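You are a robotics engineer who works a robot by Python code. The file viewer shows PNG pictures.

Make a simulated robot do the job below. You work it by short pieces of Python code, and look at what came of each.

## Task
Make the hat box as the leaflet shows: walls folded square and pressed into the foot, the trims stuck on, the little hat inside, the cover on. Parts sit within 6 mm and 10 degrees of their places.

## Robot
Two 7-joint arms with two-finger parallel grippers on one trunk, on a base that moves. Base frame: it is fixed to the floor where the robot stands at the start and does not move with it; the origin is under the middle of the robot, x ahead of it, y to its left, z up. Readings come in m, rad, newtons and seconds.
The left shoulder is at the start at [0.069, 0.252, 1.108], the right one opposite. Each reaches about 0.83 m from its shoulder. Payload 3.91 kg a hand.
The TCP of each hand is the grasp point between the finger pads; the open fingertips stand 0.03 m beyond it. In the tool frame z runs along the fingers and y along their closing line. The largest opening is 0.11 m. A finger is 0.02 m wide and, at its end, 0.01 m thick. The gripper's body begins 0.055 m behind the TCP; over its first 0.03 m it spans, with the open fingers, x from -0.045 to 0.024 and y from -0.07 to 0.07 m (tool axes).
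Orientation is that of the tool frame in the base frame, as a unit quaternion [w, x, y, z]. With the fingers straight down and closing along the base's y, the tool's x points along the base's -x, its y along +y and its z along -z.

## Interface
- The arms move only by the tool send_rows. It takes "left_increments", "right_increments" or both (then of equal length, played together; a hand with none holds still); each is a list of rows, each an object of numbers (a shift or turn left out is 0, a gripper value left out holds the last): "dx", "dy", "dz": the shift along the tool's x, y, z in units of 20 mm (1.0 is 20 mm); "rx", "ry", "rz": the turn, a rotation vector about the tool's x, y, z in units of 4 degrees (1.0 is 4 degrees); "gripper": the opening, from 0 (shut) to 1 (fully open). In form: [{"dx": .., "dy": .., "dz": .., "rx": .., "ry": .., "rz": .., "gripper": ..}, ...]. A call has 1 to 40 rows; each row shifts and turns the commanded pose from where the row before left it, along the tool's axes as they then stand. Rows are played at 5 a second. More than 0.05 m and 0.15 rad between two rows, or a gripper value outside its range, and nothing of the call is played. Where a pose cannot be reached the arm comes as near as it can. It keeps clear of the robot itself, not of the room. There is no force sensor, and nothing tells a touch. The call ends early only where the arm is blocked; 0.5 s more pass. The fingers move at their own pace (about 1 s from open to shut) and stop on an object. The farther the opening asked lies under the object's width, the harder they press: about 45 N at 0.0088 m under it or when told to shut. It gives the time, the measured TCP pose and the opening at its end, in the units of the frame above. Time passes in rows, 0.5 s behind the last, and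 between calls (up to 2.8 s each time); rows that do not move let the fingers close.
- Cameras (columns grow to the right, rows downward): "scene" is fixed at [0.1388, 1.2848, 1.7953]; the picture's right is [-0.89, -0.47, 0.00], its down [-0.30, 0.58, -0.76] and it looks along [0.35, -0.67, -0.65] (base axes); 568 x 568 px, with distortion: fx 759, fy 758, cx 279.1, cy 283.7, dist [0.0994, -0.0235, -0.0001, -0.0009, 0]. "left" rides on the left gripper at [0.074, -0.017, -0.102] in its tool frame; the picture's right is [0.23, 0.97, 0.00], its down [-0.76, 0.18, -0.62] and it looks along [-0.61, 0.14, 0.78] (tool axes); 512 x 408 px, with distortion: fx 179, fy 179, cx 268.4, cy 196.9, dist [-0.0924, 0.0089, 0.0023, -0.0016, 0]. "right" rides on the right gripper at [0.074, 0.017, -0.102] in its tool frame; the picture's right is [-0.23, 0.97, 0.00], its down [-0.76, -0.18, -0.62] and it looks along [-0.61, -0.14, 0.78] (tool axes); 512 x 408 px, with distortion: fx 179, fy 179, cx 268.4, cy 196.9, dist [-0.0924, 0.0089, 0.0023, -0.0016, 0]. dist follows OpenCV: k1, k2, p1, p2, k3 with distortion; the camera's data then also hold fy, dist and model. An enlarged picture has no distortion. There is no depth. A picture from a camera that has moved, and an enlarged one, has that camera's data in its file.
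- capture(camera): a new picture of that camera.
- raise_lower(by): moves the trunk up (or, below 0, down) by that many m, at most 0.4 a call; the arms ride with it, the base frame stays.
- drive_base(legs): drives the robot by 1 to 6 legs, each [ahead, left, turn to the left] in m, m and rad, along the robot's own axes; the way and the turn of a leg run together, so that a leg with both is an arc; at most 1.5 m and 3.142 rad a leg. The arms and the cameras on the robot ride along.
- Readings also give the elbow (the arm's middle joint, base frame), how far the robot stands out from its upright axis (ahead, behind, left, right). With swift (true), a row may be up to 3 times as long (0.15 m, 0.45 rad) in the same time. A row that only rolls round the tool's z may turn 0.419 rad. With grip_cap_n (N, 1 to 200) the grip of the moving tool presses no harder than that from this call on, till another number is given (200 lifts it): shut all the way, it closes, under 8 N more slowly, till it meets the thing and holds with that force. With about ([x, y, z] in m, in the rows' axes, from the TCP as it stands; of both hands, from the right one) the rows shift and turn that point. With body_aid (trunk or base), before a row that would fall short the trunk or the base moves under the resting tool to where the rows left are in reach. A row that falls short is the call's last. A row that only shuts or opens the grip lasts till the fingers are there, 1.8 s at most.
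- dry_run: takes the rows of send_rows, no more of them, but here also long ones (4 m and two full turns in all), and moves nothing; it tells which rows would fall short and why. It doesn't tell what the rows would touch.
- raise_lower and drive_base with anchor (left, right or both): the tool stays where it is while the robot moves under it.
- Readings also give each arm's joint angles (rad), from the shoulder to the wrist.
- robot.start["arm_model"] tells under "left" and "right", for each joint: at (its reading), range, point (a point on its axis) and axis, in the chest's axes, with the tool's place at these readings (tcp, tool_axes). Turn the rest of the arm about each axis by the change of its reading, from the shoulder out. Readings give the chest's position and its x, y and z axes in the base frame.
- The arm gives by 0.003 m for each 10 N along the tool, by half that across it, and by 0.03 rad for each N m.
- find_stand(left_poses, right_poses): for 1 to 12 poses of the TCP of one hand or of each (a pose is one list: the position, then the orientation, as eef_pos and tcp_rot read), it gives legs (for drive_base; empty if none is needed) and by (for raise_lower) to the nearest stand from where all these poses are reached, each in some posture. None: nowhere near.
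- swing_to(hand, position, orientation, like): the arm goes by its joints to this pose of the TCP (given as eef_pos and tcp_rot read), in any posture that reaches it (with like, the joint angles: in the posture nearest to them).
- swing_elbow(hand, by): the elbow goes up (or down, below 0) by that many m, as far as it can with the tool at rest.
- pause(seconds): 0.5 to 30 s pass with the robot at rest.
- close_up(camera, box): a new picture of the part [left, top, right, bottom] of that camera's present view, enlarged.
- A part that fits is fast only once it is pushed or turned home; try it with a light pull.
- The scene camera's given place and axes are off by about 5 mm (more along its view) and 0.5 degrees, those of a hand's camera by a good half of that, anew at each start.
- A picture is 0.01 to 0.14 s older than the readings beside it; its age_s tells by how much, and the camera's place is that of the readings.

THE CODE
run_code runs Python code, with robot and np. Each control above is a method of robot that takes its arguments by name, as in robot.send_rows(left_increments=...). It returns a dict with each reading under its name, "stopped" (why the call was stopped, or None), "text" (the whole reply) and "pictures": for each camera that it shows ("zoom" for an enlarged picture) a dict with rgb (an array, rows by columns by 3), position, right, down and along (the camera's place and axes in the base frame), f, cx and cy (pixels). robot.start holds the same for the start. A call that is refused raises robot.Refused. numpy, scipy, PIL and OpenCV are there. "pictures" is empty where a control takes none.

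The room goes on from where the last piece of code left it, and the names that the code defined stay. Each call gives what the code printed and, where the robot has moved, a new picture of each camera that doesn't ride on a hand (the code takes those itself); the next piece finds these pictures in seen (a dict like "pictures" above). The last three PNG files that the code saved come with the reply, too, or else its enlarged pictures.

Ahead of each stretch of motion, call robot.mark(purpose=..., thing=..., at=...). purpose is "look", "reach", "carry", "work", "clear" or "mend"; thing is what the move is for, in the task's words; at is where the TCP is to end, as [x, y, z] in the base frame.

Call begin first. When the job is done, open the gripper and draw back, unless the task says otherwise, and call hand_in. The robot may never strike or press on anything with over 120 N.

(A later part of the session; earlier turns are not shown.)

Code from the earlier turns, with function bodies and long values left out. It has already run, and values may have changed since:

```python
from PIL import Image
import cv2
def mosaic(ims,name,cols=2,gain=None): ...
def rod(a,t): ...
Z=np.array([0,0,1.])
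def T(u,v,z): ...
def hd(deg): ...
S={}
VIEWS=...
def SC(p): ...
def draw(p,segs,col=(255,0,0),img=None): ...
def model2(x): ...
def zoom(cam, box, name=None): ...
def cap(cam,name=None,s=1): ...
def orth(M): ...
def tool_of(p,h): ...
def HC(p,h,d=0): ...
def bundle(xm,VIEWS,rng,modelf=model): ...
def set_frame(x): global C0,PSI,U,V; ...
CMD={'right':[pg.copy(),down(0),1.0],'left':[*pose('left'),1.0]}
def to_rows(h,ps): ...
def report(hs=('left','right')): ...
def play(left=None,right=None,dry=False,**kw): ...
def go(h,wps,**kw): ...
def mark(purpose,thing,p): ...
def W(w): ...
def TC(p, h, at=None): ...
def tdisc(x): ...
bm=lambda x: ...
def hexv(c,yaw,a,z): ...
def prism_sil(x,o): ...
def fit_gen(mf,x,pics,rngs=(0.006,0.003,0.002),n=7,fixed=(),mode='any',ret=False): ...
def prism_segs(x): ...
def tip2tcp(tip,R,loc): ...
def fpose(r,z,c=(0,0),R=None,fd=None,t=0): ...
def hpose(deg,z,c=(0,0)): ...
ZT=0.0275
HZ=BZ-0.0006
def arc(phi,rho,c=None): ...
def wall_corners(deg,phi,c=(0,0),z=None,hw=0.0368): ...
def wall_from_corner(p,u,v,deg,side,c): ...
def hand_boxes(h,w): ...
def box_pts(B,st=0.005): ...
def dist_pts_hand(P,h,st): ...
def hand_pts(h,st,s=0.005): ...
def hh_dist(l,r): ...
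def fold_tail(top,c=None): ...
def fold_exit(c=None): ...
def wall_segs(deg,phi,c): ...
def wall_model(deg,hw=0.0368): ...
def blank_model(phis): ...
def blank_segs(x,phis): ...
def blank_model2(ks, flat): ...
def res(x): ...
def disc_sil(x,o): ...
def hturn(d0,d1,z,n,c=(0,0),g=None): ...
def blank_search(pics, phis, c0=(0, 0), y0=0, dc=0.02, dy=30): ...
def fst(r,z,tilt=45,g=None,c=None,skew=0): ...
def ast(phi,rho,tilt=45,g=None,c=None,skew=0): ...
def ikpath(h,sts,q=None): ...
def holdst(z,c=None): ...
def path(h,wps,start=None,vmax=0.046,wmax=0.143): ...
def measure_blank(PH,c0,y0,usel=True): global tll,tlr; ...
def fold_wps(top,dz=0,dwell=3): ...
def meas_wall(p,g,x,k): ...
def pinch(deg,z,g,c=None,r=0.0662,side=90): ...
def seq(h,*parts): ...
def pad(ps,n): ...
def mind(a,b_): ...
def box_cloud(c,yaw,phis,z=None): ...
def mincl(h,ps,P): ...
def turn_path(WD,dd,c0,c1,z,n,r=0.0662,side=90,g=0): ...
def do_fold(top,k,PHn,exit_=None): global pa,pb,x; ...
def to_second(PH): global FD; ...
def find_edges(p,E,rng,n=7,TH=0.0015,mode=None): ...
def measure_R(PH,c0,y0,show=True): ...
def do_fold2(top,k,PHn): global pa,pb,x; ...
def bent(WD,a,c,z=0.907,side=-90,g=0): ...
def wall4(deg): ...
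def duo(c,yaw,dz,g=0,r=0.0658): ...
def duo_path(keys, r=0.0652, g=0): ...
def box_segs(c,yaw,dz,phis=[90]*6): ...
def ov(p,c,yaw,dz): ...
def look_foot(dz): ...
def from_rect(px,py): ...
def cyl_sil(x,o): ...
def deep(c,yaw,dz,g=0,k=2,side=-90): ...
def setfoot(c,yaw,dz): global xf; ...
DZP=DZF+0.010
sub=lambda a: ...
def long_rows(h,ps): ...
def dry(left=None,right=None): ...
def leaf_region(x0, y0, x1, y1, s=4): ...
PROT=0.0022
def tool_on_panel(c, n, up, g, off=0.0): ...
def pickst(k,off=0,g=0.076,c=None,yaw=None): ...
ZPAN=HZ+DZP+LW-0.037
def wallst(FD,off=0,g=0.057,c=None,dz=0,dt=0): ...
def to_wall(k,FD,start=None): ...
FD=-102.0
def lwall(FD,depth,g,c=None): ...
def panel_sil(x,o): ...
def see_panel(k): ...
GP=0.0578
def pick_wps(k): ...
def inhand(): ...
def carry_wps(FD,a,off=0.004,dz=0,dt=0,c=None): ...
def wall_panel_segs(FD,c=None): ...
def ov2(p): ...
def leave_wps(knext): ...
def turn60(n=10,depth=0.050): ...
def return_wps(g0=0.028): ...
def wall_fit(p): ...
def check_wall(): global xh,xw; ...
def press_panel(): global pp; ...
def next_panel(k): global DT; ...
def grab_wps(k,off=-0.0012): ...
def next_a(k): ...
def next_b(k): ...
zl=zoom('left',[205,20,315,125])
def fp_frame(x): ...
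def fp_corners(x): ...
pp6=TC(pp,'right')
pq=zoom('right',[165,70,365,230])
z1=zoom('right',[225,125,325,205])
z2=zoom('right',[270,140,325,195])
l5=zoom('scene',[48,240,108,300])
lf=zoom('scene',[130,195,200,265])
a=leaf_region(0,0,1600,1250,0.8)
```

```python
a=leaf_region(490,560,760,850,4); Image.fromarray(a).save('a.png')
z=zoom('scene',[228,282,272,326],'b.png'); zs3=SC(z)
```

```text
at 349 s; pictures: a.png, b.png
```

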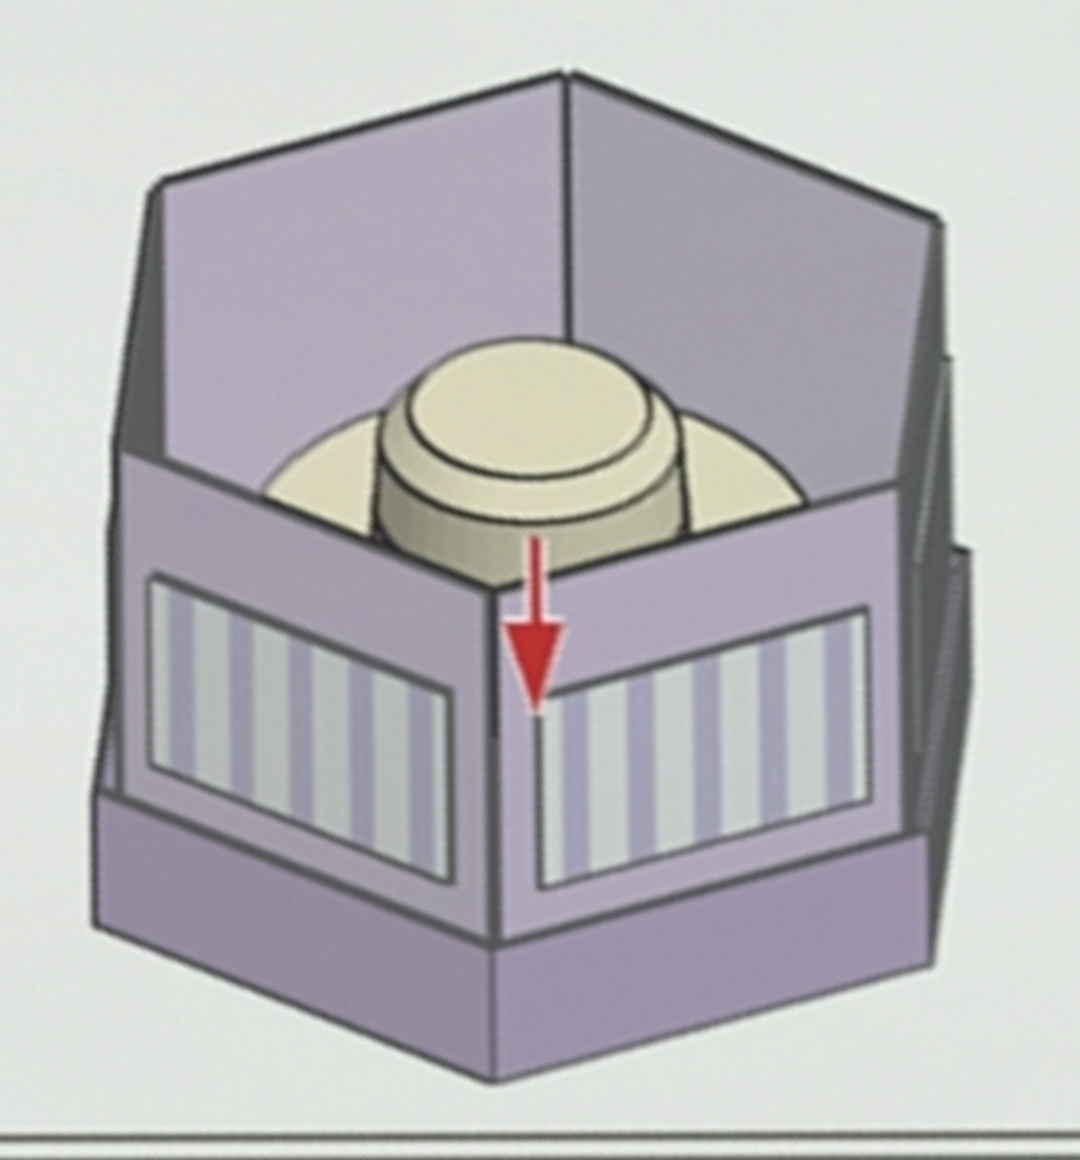

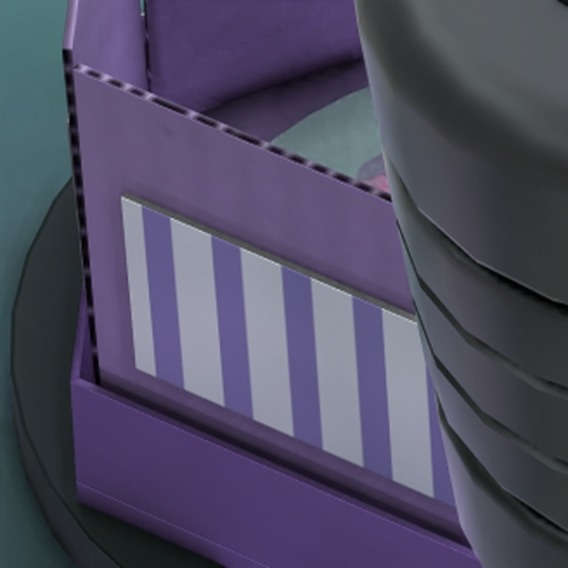

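```python
pq_=TC(pq,'right')
def pan_on_wall(x):
    # printed face of a panel near the wall FD: x = radial, tangential, height, lean, yaw, spin
    n=hd(FD); t=hd(FD+90); M=rod(t,x[3])@rod(Z,x[4])@rod(n,x[5]); c=T(0,0,x[2])+n*x[0]+t*x[1]
    return c,M@n,M@t,M@Z
def pw_edges(x,o,bottom=True):
    c,n,t,u=pan_on_wall(x); P=lambda a,b_:c+t*a+u*b_
    lo=-0.017 if bottom else -0.012
    E=[(P(-0.03,0.017),P(-0.03,0.009),-t),(P(0.03,0.017),P(0.03,0.009),t),(P(-0.03,0.017)-n*0.0015,P(-0.018,0.017)-n*0.0015,u),(P(0.03,0.017)-n*0.0015,P(0.012,0.017)-n*0.0015,u),
       (P(-0.03,0.009),P(-0.03,lo),-t),(P(0.03,0.009),P(0.03,lo),t)]
    if bottom: E+=[(P(-0.03,-0.017),P(-0.015,-0.017),-u),(P(0.03,-0.017),P(0.014,-0.017),-u)]
    return E
ims=[]
for p,z0,bt in ((pp6,ZPAN+0.0005,True),(pq_,ZPAN-0.007,False)):
    mf=lambda x,o:pw_edges(x,o,bt)
    x,n,e=fit_gen(mf,[0.0665,0.002,z0,0,0,0],[p],rngs=(0.002,0.0012,0.0008),n=7,mode='red',fixed=(3,4))
    print((x[:3]*1000).round(1),np.degrees(x[3:]).round(1),n,e); ims.append(cv2.resize(draw(p,[e_[:2] for e_ in mf(x,None)]),None,fx=1.5,fy=1.5))
    xw_,n,e=wall_fit(p); print(' wall',(xw_*1000).round(1),n,e)
zl=zoom('left',[235,130,315,210]); ims.append(cv2.resize(zl['rgb'],None,fx=1.5,fy=1.5))
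mosaic(ims,'a.png',gain=0.7)
print('cmd corner r,z',np.dot(CMD['right'][0]+CMD['right'][1]@np.array([0.0097,0,ZT])-T(0,0,0),hd(FD)),(CMD['right'][0]+CMD['right'][1]@np.array([0.0097,0,ZT]))[2], np.dot(CMD['right'][0]-T(0,0,0),hd(FD+90)))
```

```text
Traceback (most recent call last):
  File "code122", line 16, in <module>
    x,n,e=fit_gen(mf,[0.0665,0.002,z0,0,0,0],[p],rngs=(0.002,0.0012,0.0008),n=7,mode='red',fixed=(3,4))
          ~~~~~~~^^^^^^^^^^^^^^^^^^^^^^^^^^^^^^^^^^^^^^^^^^^^^^^^^^^^^^^^^^^^^^^^^^^^^^^^^^^^^^^^^^^^^^
  File "code28", line 23, in fit_gen
    s=least_squares(res,x[fr],loss='cauchy',x_scale=1e-3); x[fr]=s.x
  File "code28", line 22, in res
    return np.concatenate(out)
           ~~~~~~~~~~~~~~^^^^^
ValueError: need at least one array to concatenate
at 349 s; pictures: none, as the robot has not moved
```

```python
ims=[]
for p,z0,bt in ((pp6,ZPAN+0.0005,True),(pq_,ZPAN-0.007,False)):
    mf=lambda x,o:pw_edges(x,o,bt)
    x,n,e=fit_gen(mf,[0.0665,0.002,z0,0,0,0],[p],rngs=(0.002,0.0012,0.0008),n=7,mode='any',fixed=(3,4))
    print((x[:3]*1000).round(1),np.degrees(x[3:]).round(1),n,e); ims.append(cv2.resize(draw(p,[e_[:2] for e_ in mf(x,None)]),None,fx=1.5,fy=1.5))
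    xw_,n,e=wall_fit(p); print(' wall',(xw_*1000).round(1),n,e)
zl=zoom('left',[235,130,315,210]); ims.append(cv2.resize(zl['rgb'],None,fx=1.5,fy=1.5))
mosaic(ims,'a.png',gain=0.7)
cr=CMD['right'][0]+CMD['right'][1]@np.array([0.0097,0,ZT])
print('cmd corner r,z,t',np.dot(cr-T(0,0,0),hd(FD)),cr[2], np.dot(cr-T(0,0,0),hd(FD+90)))
```

```text
[ 65.6   1.6 865.4] [0.  0.  0.1] 52 0.08
 wall [0.4 0.  1.9] 36 0.16
[ 66.2   2.  856.8] [ 0.   0.  -0.1] 42 0.05
 wall [-1.9  0.   1.7] 27 0.12
cmd corner r,z,t 0.0662 0.8740172208437678 0.001822826292657545
at 349 s; pictures: a.png
```

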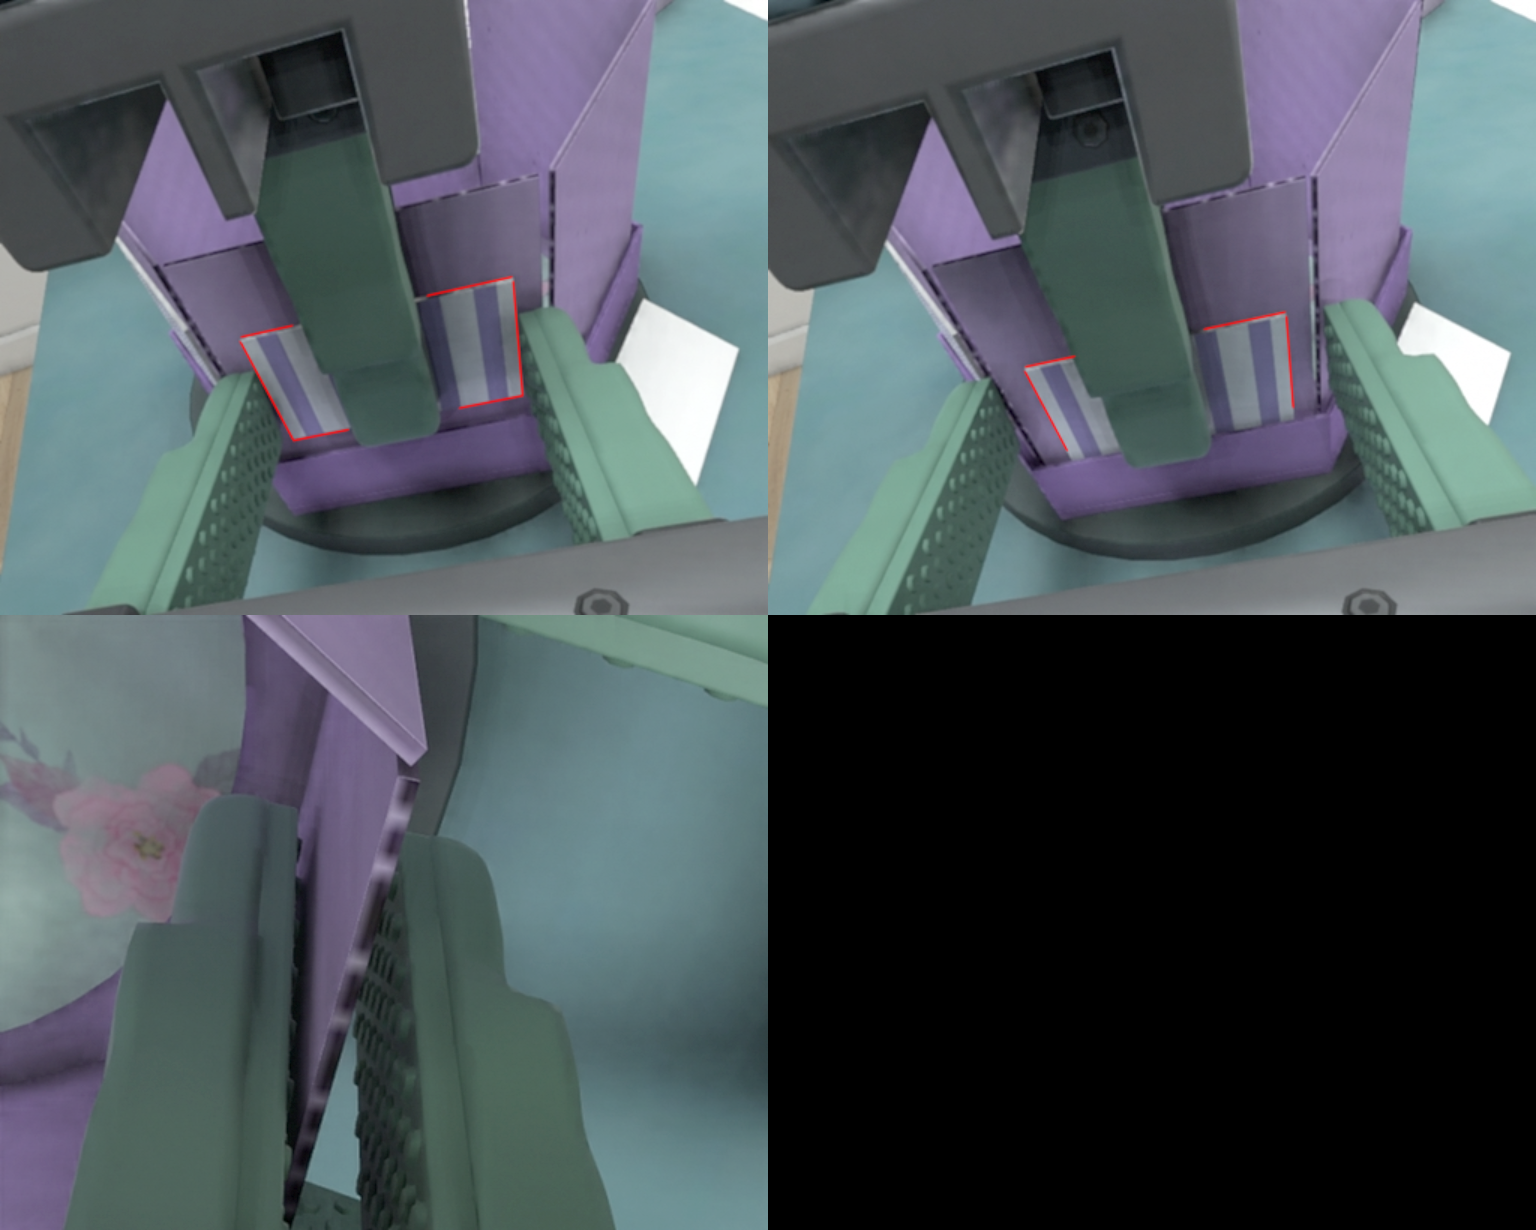

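```python
def rw(r,zc,g,t=0.002):
    # right hand at the wall: nominal fingertip corner at radius r, holding a panel whose centre is at height zc
    return wallst(FD,r-0.0658+PROT,g,dz=zc-ZPAN,dt=t)
mark('mend','striped panel',rw(0.0656,ZPAN,GP)[0])
go('right',[(*rw(0.0672,0.8575,0.067),3),(None,None,None,1),(*rw(0.0655,0.8575,0.067),2),(None,None,None,1),(None,None,W(GP),1),(None,None,None,3)])
def look_panel(z0,name='a.png',bt=True):
    z=zoom('right',[195,95,335,207]); p=TC(z,'right'); mf=lambda x,o:pw_edges(x,o,bt)
    x,n,e=fit_gen(mf,[0.066,0.002,z0,0,0,0],[p],rngs=(0.003,0.0015,0.0008),n=7,mode='any',fixed=(3,4))
    print('panel r,t,z',(x[:3]*1000).round(1),np.degrees(x[3:]).round(1),n,e)
    zw=zoom('right',[165,70,365,230])
    mosaic([cv2.resize(i,None,fx=1.5,fy=1.5,interpolation=cv2.INTER_CUBIC) for i in (draw(p,[e_[:2] for e_ in mf(x,None)]),zw['rgb'])],name,gain=0.7); return x
x6=look_panel(0.857,bt=False)
```

```text
t 351.9
right at [-0.0174 -0.0932  0.8627] err mm [ 0.3 -0.2  0.5] rot err deg [ 0.07 -0.   -0.29] grip 0.059 q [ 1.38  0.92 -1.26  1.83 -0.75  0.48 -1.39]
panel r,t,z [ 64.8   1.8 856. ] [ 0.   0.  -0.2] 42 0.03
at 352 s; pictures: scene, a.png
```

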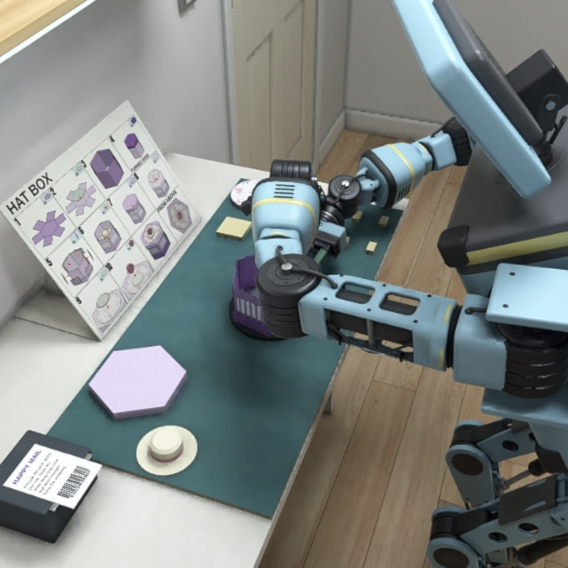

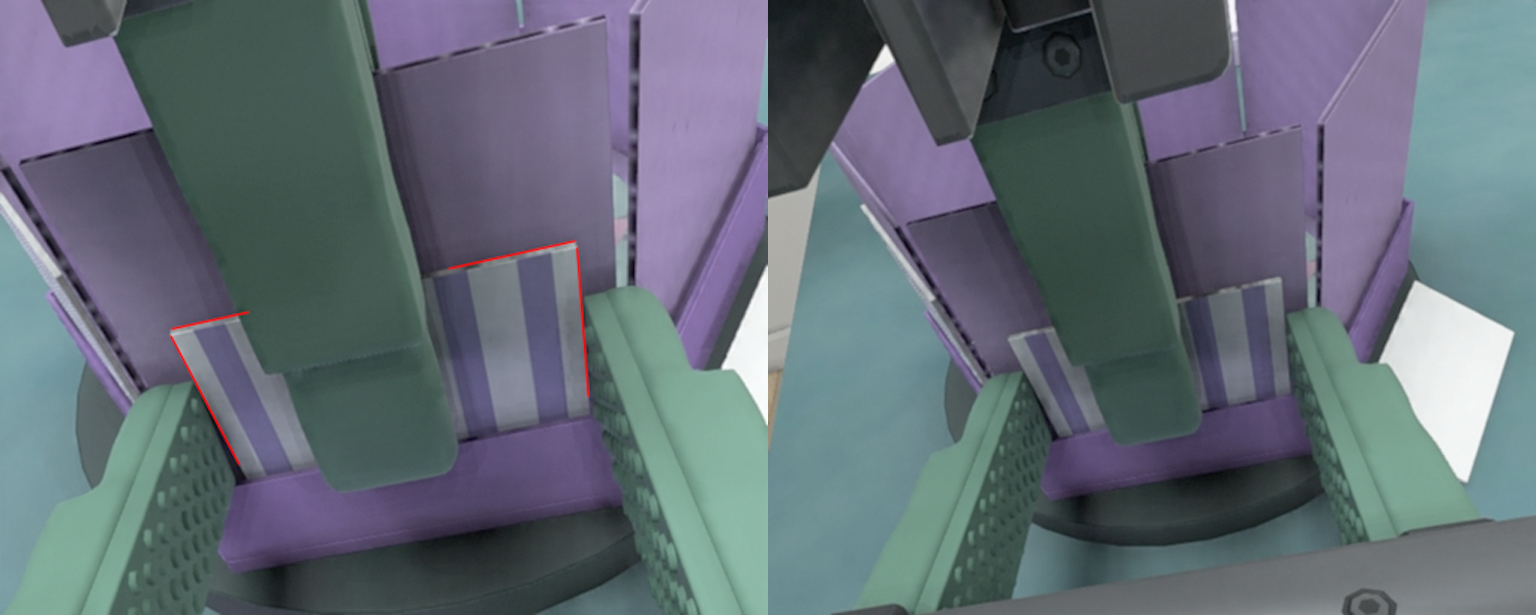

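```python
go('right',[(*rw(0.0660,0.8575+0.0093,GP),4)])
x6=look_panel(0.8645)
```

```text
t 353.0
right at [-0.017  -0.0931  0.8706] err mm [ 0.9  0.3 -0.9] rot err deg [ 0.02 -0.05 -0.23] grip 0.059 q [ 1.4   0.93 -1.27  1.85 -0.76  0.47 -1.36]
panel r,t,z [ 65.3   1.8 863.6] [0.  0.  0.1] 55 0.07
at 353 s; pictures: scene, a.png
```

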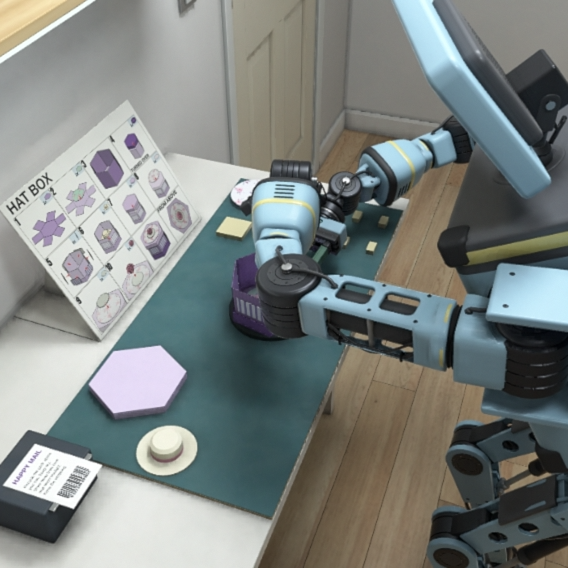

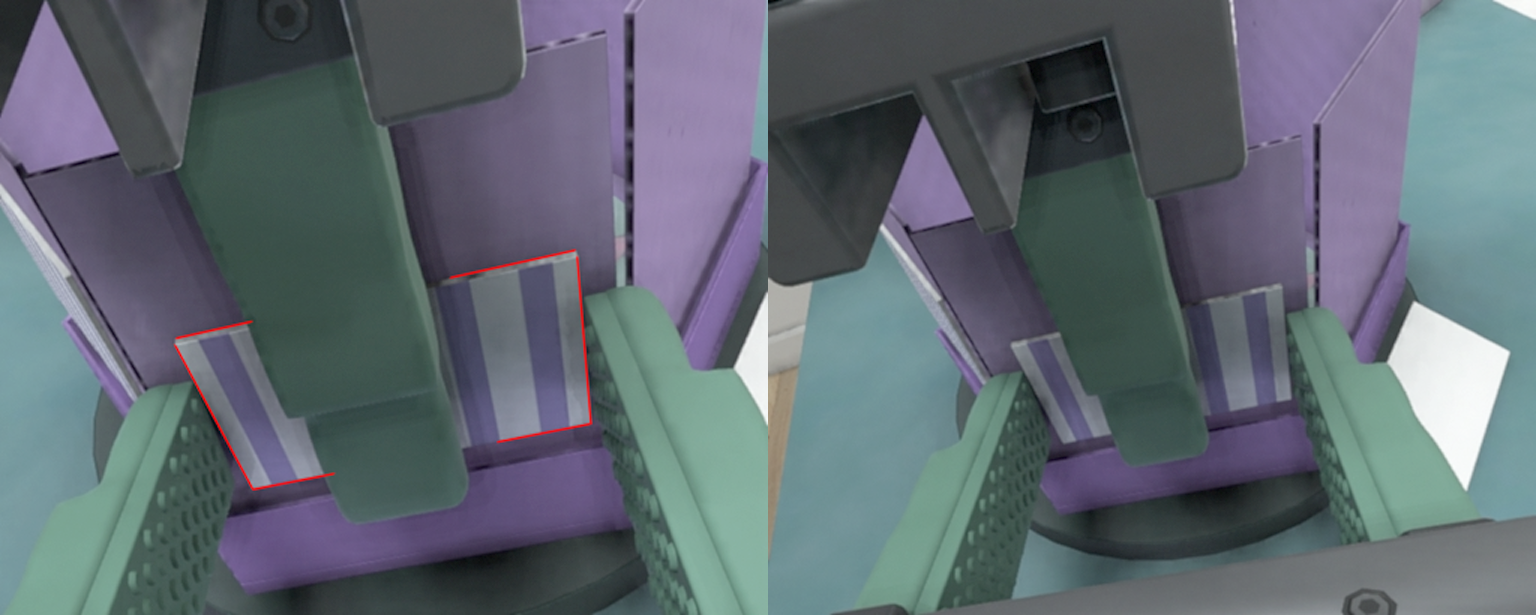

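```python
zw=zoom('right',[165,70,365,230]); p=TC(zw,'right')
zs=zoom('scene',[222,250,312,340]); zl=zoom('left',[60,10,340,240])
mosaic([cv2.resize(i,None,fx=1.4,fy=1.4,interpolation=cv2.INTER_CUBIC) for i in (ov2(p),ov2(pq_),zs['rgb'],zl['rgb'])],'a.png',gain=0.7)
```

```text
at 353 s; pictures: a.png
```

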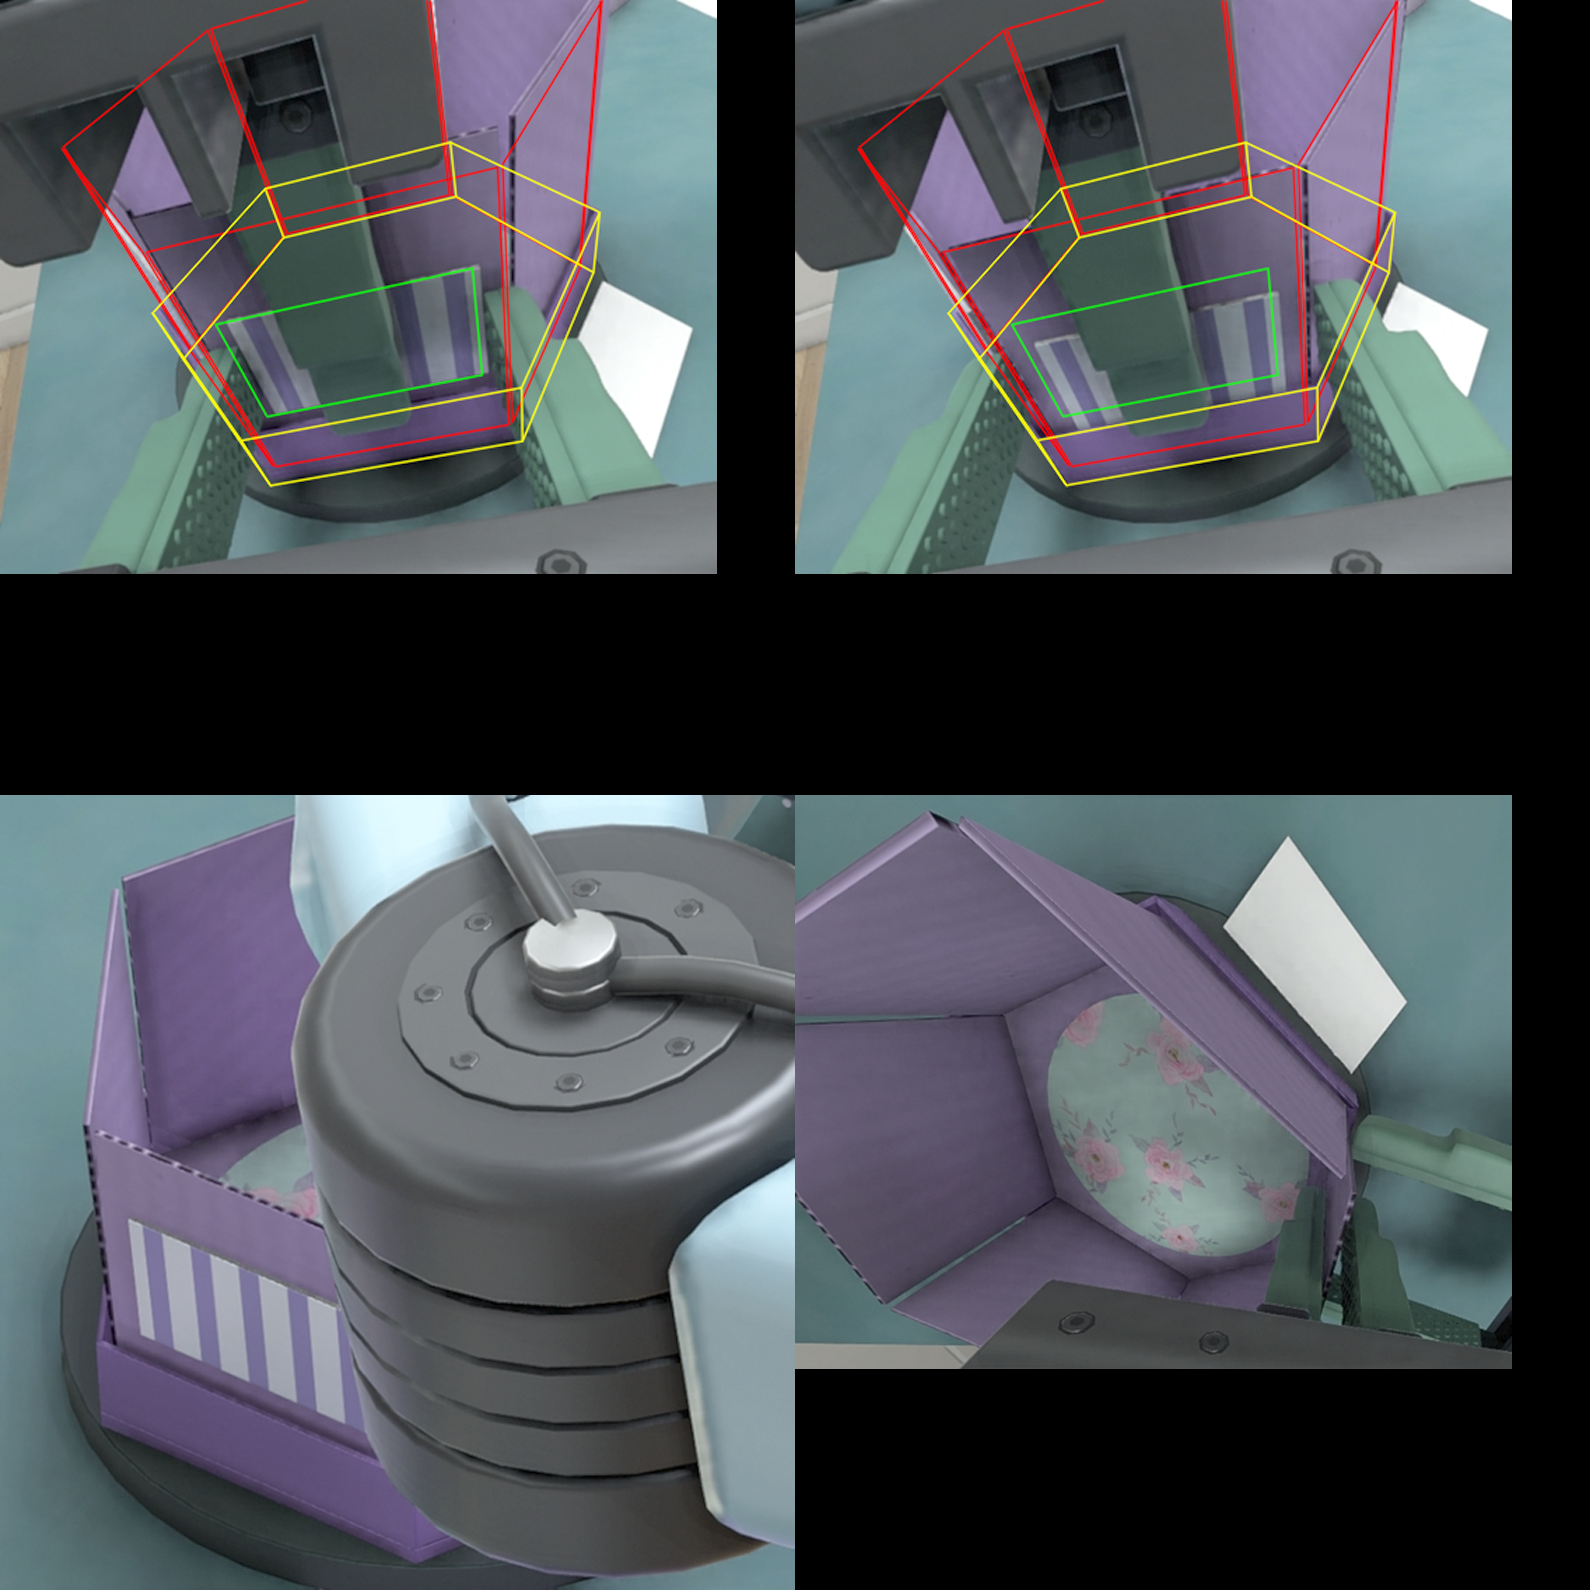

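```python
go('right',[(*rw(0.0690,0.8575+0.0093,GP),4)])
x6=look_panel(0.8645)
```

```text
t 354.1
right at [-0.0175 -0.0964  0.872 ] err mm [ 0.9 -0.   0.5] rot err deg [-0.03 -0.   -0.16] grip 0.059 q [ 1.4   0.93 -1.26  1.85 -0.75  0.48 -1.36]
panel r,t,z [ 68.2   1.8 863.5] [0.  0.  0.1] 56 0.09
at 354 s; pictures: scene, a.png
```

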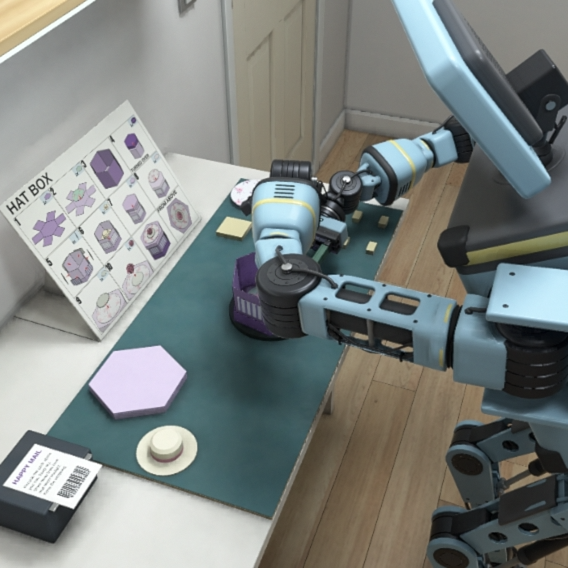

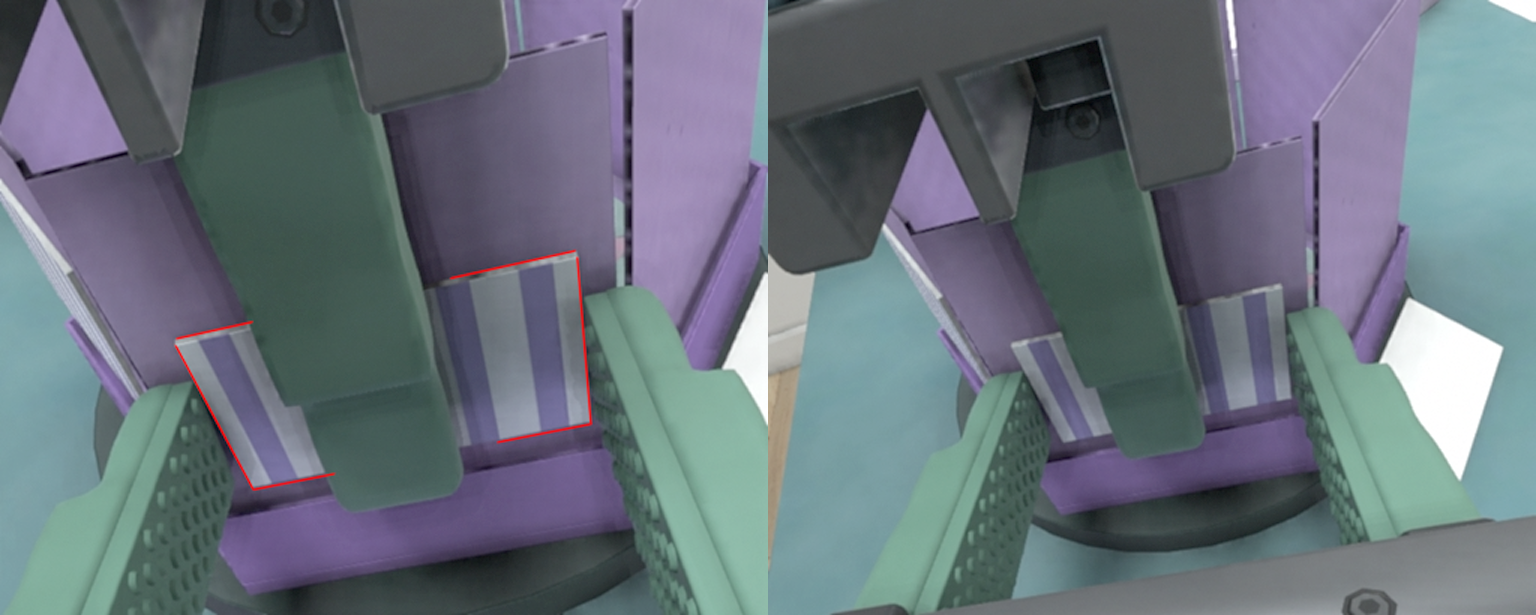

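```python
mark('mend','striped panel',rw(0.068,0.8575,GP)[0])
pr_=path('right',[(*rw(0.0690,0.8590,GP),4),(None,None,None,5),(None,None,W(0.067),1),(None,None,None,2),(*rw(0.0678,0.8560,0.067),3),(None,None,W(0.0565),1),(None,None,None,3)])
pl_=path('left',[(None,None,W(0.016),1),(*lwall(FD,0.024,0.016),4),(None,None,W(0.005),1),(None,None,0,1),(None,None,None,2)])
play(left=pl_,right=pr_)
x6=look_panel(0.857,bt=False)
```

```text
t 359.5
left at [-0.0132 -0.0634  0.9056] err mm [ 0.4  1.  -0.4] rot err deg [ 0.23 -0.01 -0.08] grip 0.0005 q [ 2.   -0.02 -1.5   1.32 -1.67  1.63  1.12]
right at [-0.0169 -0.0957  0.8606] err mm [ 1.3 -0.5 -0.1] rot err deg [-0.09  0.29 -0.2 ] grip 0.059 q [ 1.36  0.92 -1.25  1.83 -0.75  0.48 -1.4 ]
panel r,t,z [ 67.3   1.8 856.6] [ 0.   0.  -0.2] 42 0.04
at 360 s; pictures: scene, a.png
```

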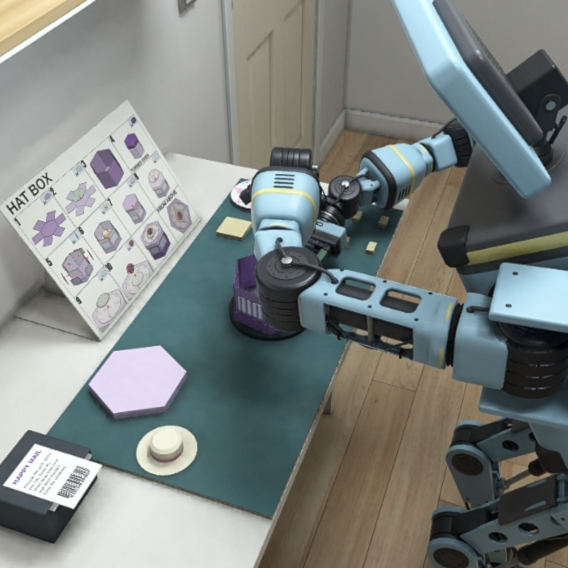

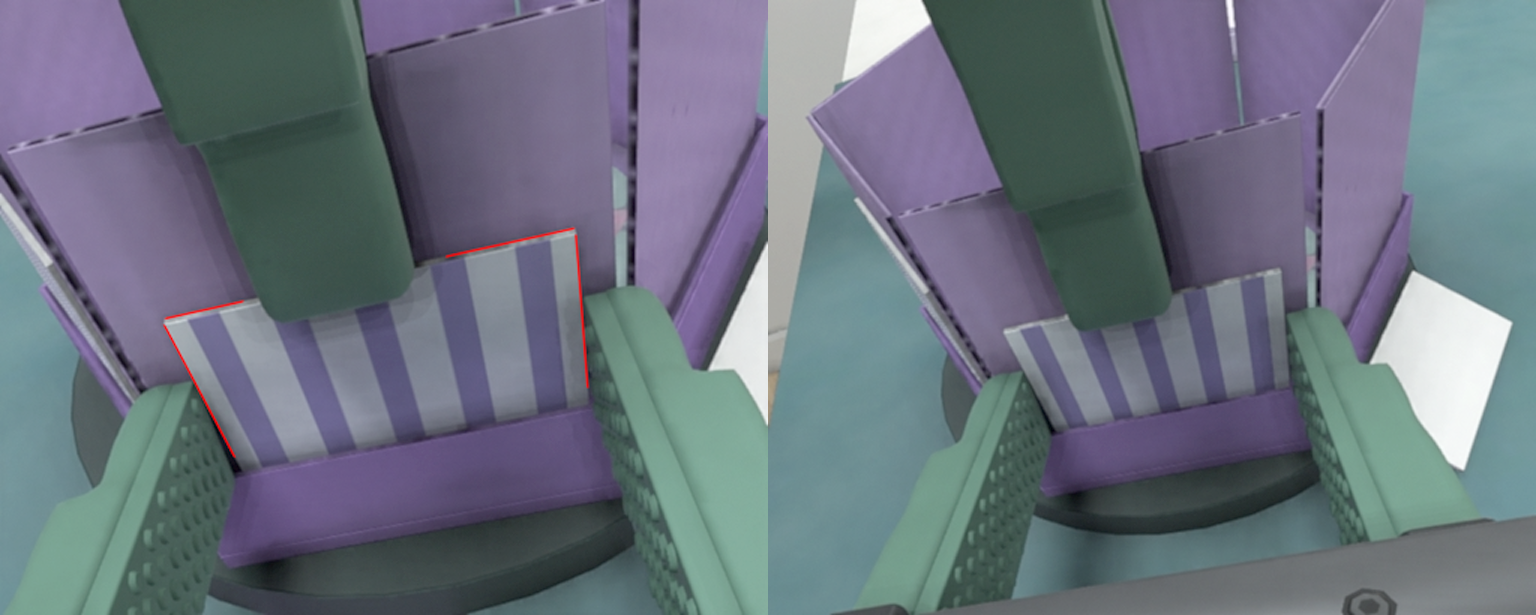

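```python
go('right',[(*rw(0.0695,0.8600,0.0565),3),(*rw(0.0750,0.8605,0.0565),4)])
report(('left',))
x6=look_panel(0.858,bt=False)
```

```text
t 361.2
right at [-0.0178 -0.1019  0.8662] err mm [1.9 0.3 1. ] rot err deg [-0.09  0.29 -0.2 ] grip 0.0568 q [ 1.36  0.94 -1.24  1.84 -0.74  0.49 -1.4 ]
left at [-0.0136 -0.0636  0.9058] err mm [ 0.1  0.7 -0.2] rot err deg [ 0.11 -0.12  0.03] grip 0.0005 q [ 2.   -0.02 -1.5   1.32 -1.67  1.63  1.12]
panel r,t,z [ 68.6   1.2 856.1] [ 0.   0.  -0.2] 42 0.02
at 361 s; pictures: scene, a.png
```

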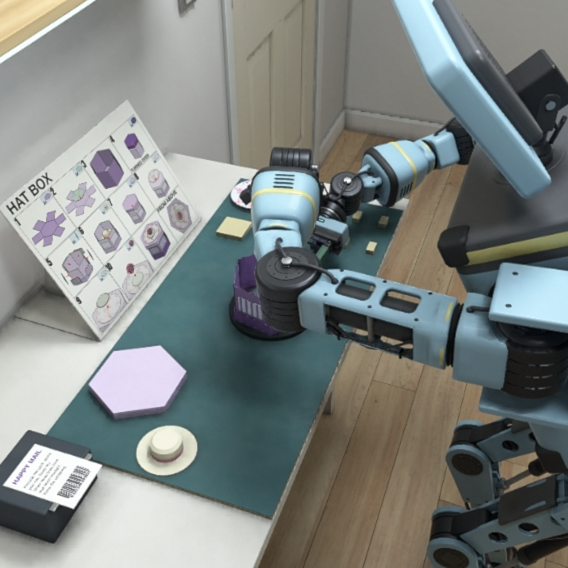

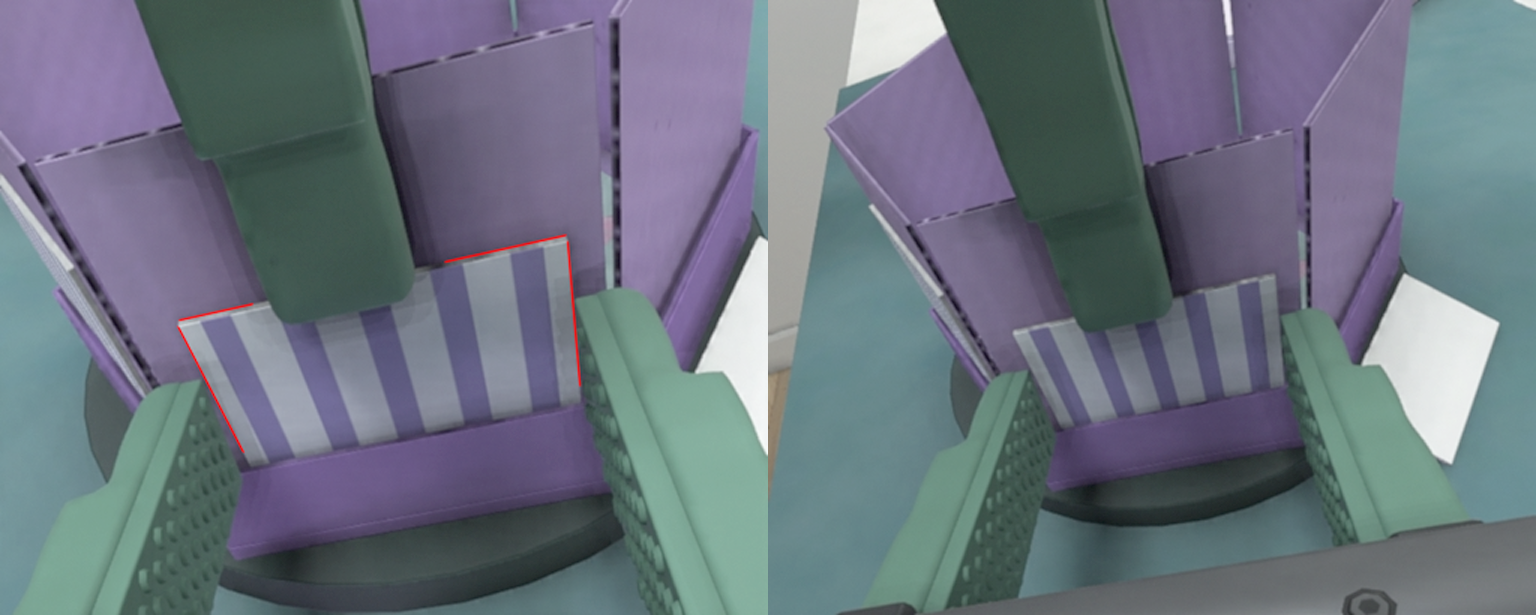

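```python
go('right',[(None,None,W(0.067),1),(None,None,None,1),(*rw(0.0674,0.8555,0.067,t=0.0016),4),(None,None,None,1),(None,None,W(0.0545),1),(None,None,None,3)])
x6=look_panel(0.857,bt=False,name='b.png')
if S['right_grip_width']>0.057:
    go('right',[(*rw(0.0680,0.8675,0.0545,t=0.0016),7)])
    report(('left',))
    x6=look_panel(0.862,bt=False)
```

```text
t 364.4
right at [-0.0188 -0.0947  0.8598] err mm [-0.3  0.  -0.4] rot err deg [-0.   -0.01  0.07] grip 0.0595 q [ 1.36  0.92 -1.25  1.83 -0.75  0.48 -1.39]
panel r,t,z [ 67.    1.5 856.2] [0.  0.  0.2] 42 0.05
t 366.0
right at [-0.0179 -0.095   0.8725] err mm [0.7 0.3 0.3] rot err deg [0.18 0.16 0.11] grip 0.0595 q [ 1.39  0.93 -1.26  1.85 -0.76  0.48 -1.35]
left at [-0.0136 -0.063   0.9061] err mm [0.1 1.4 0.1] rot err deg [ 0.34 -0.13  0.03] grip 0.0005 q [ 2.   -0.02 -1.5   1.32 -1.67  1.63  1.12]
panel r,t,z [  67.5   -0.1 1145.9] [0.  0.  0.3] 26 0.05
at 366 s; pictures: scene, b.png, a.png
```

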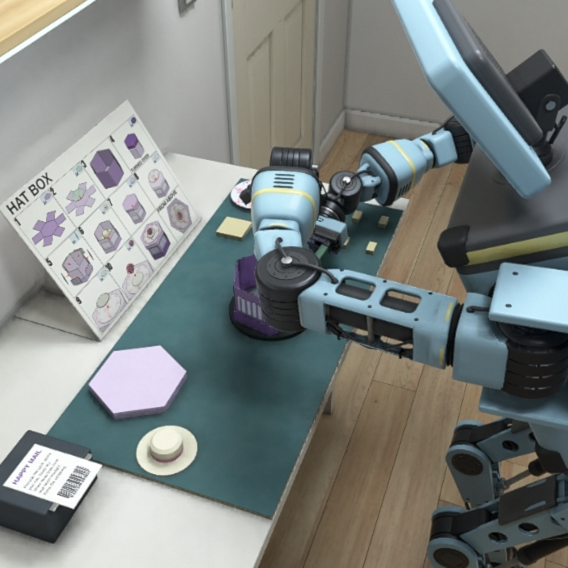

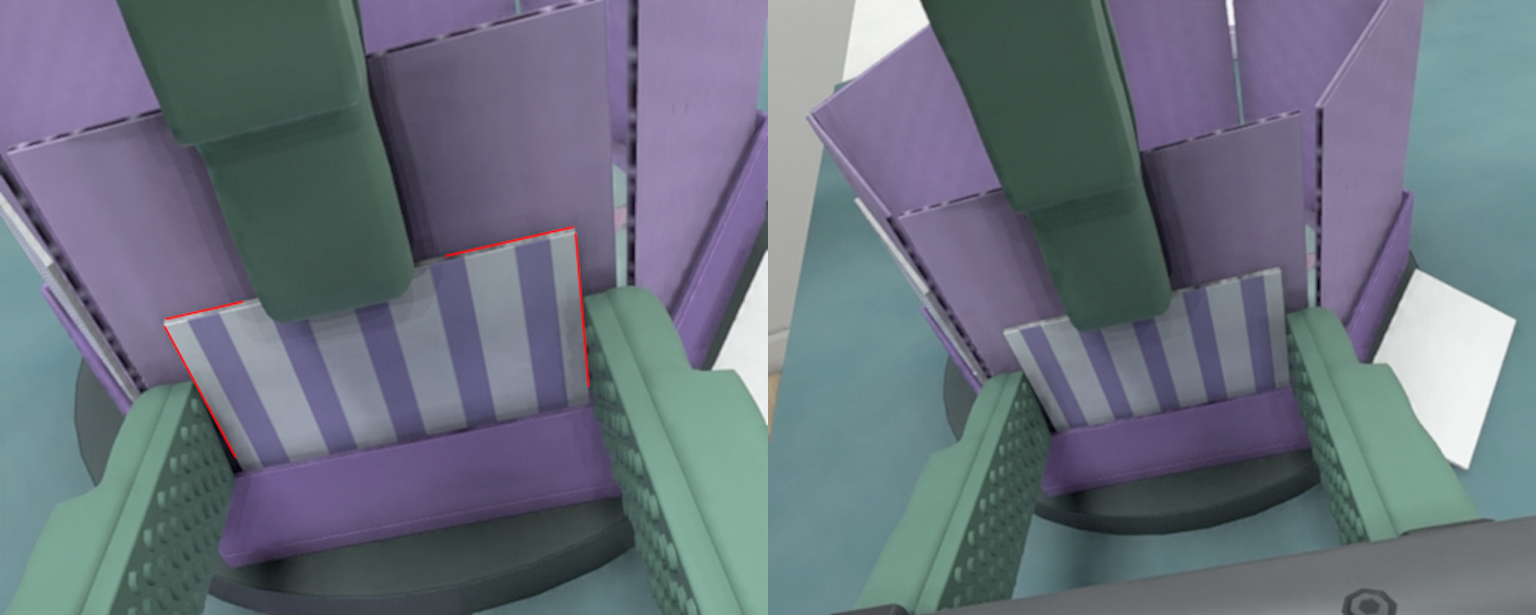

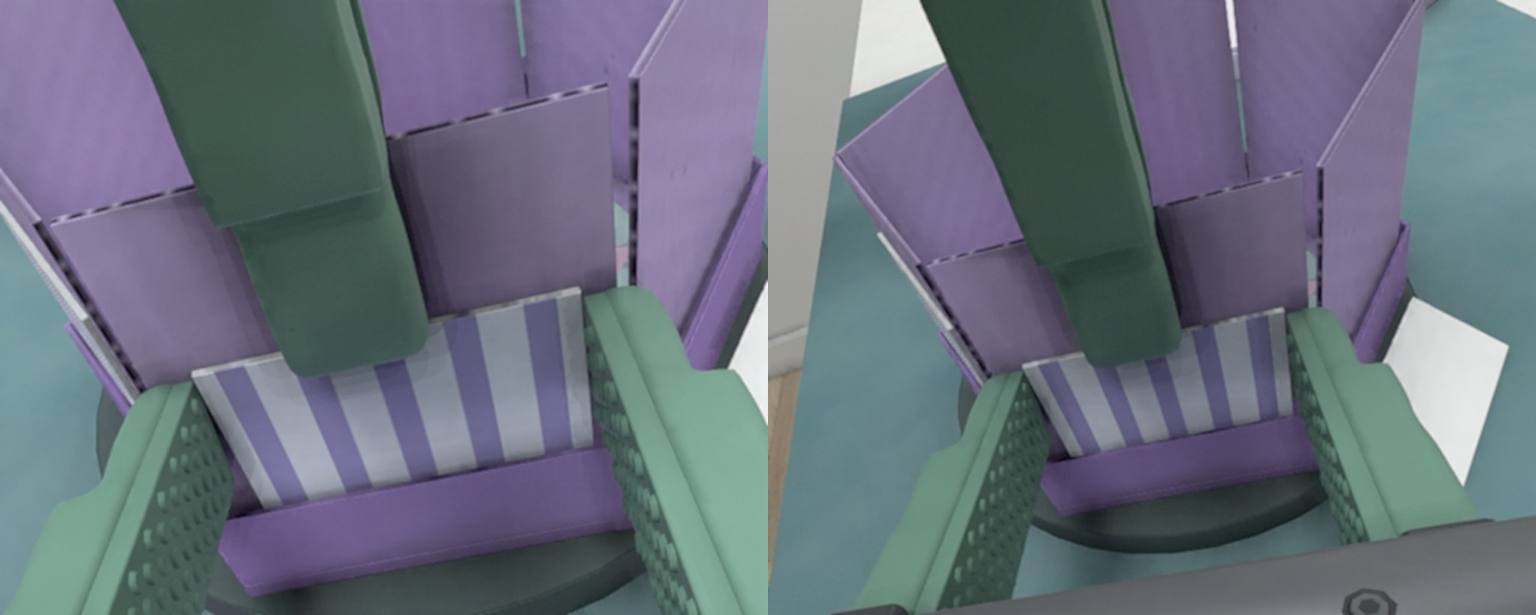

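```python
x6=look_panel(0.8575,bt=False)
z1=zoom('right',[225,125,325,205]); z2=zoom('right',[270,140,325,195])
mosaic([cv2.resize(i['rgb'],None,fx=1.5,fy=1.5,interpolation=cv2.INTER_CUBIC) for i in (z1,z2)],'b.png',gain=0.6)
p=TC(zoom('right',[165,70,365,230]),'right'); print(wall_fit(p))
```

```text
panel r,t,z [ 67.5   1.5 857.9] [0.  0.  0.3] 42 0.04
(array([0.    , 0.    , 0.0019]), 35, 0.16)
at 366 s; pictures: a.png, b.png
```

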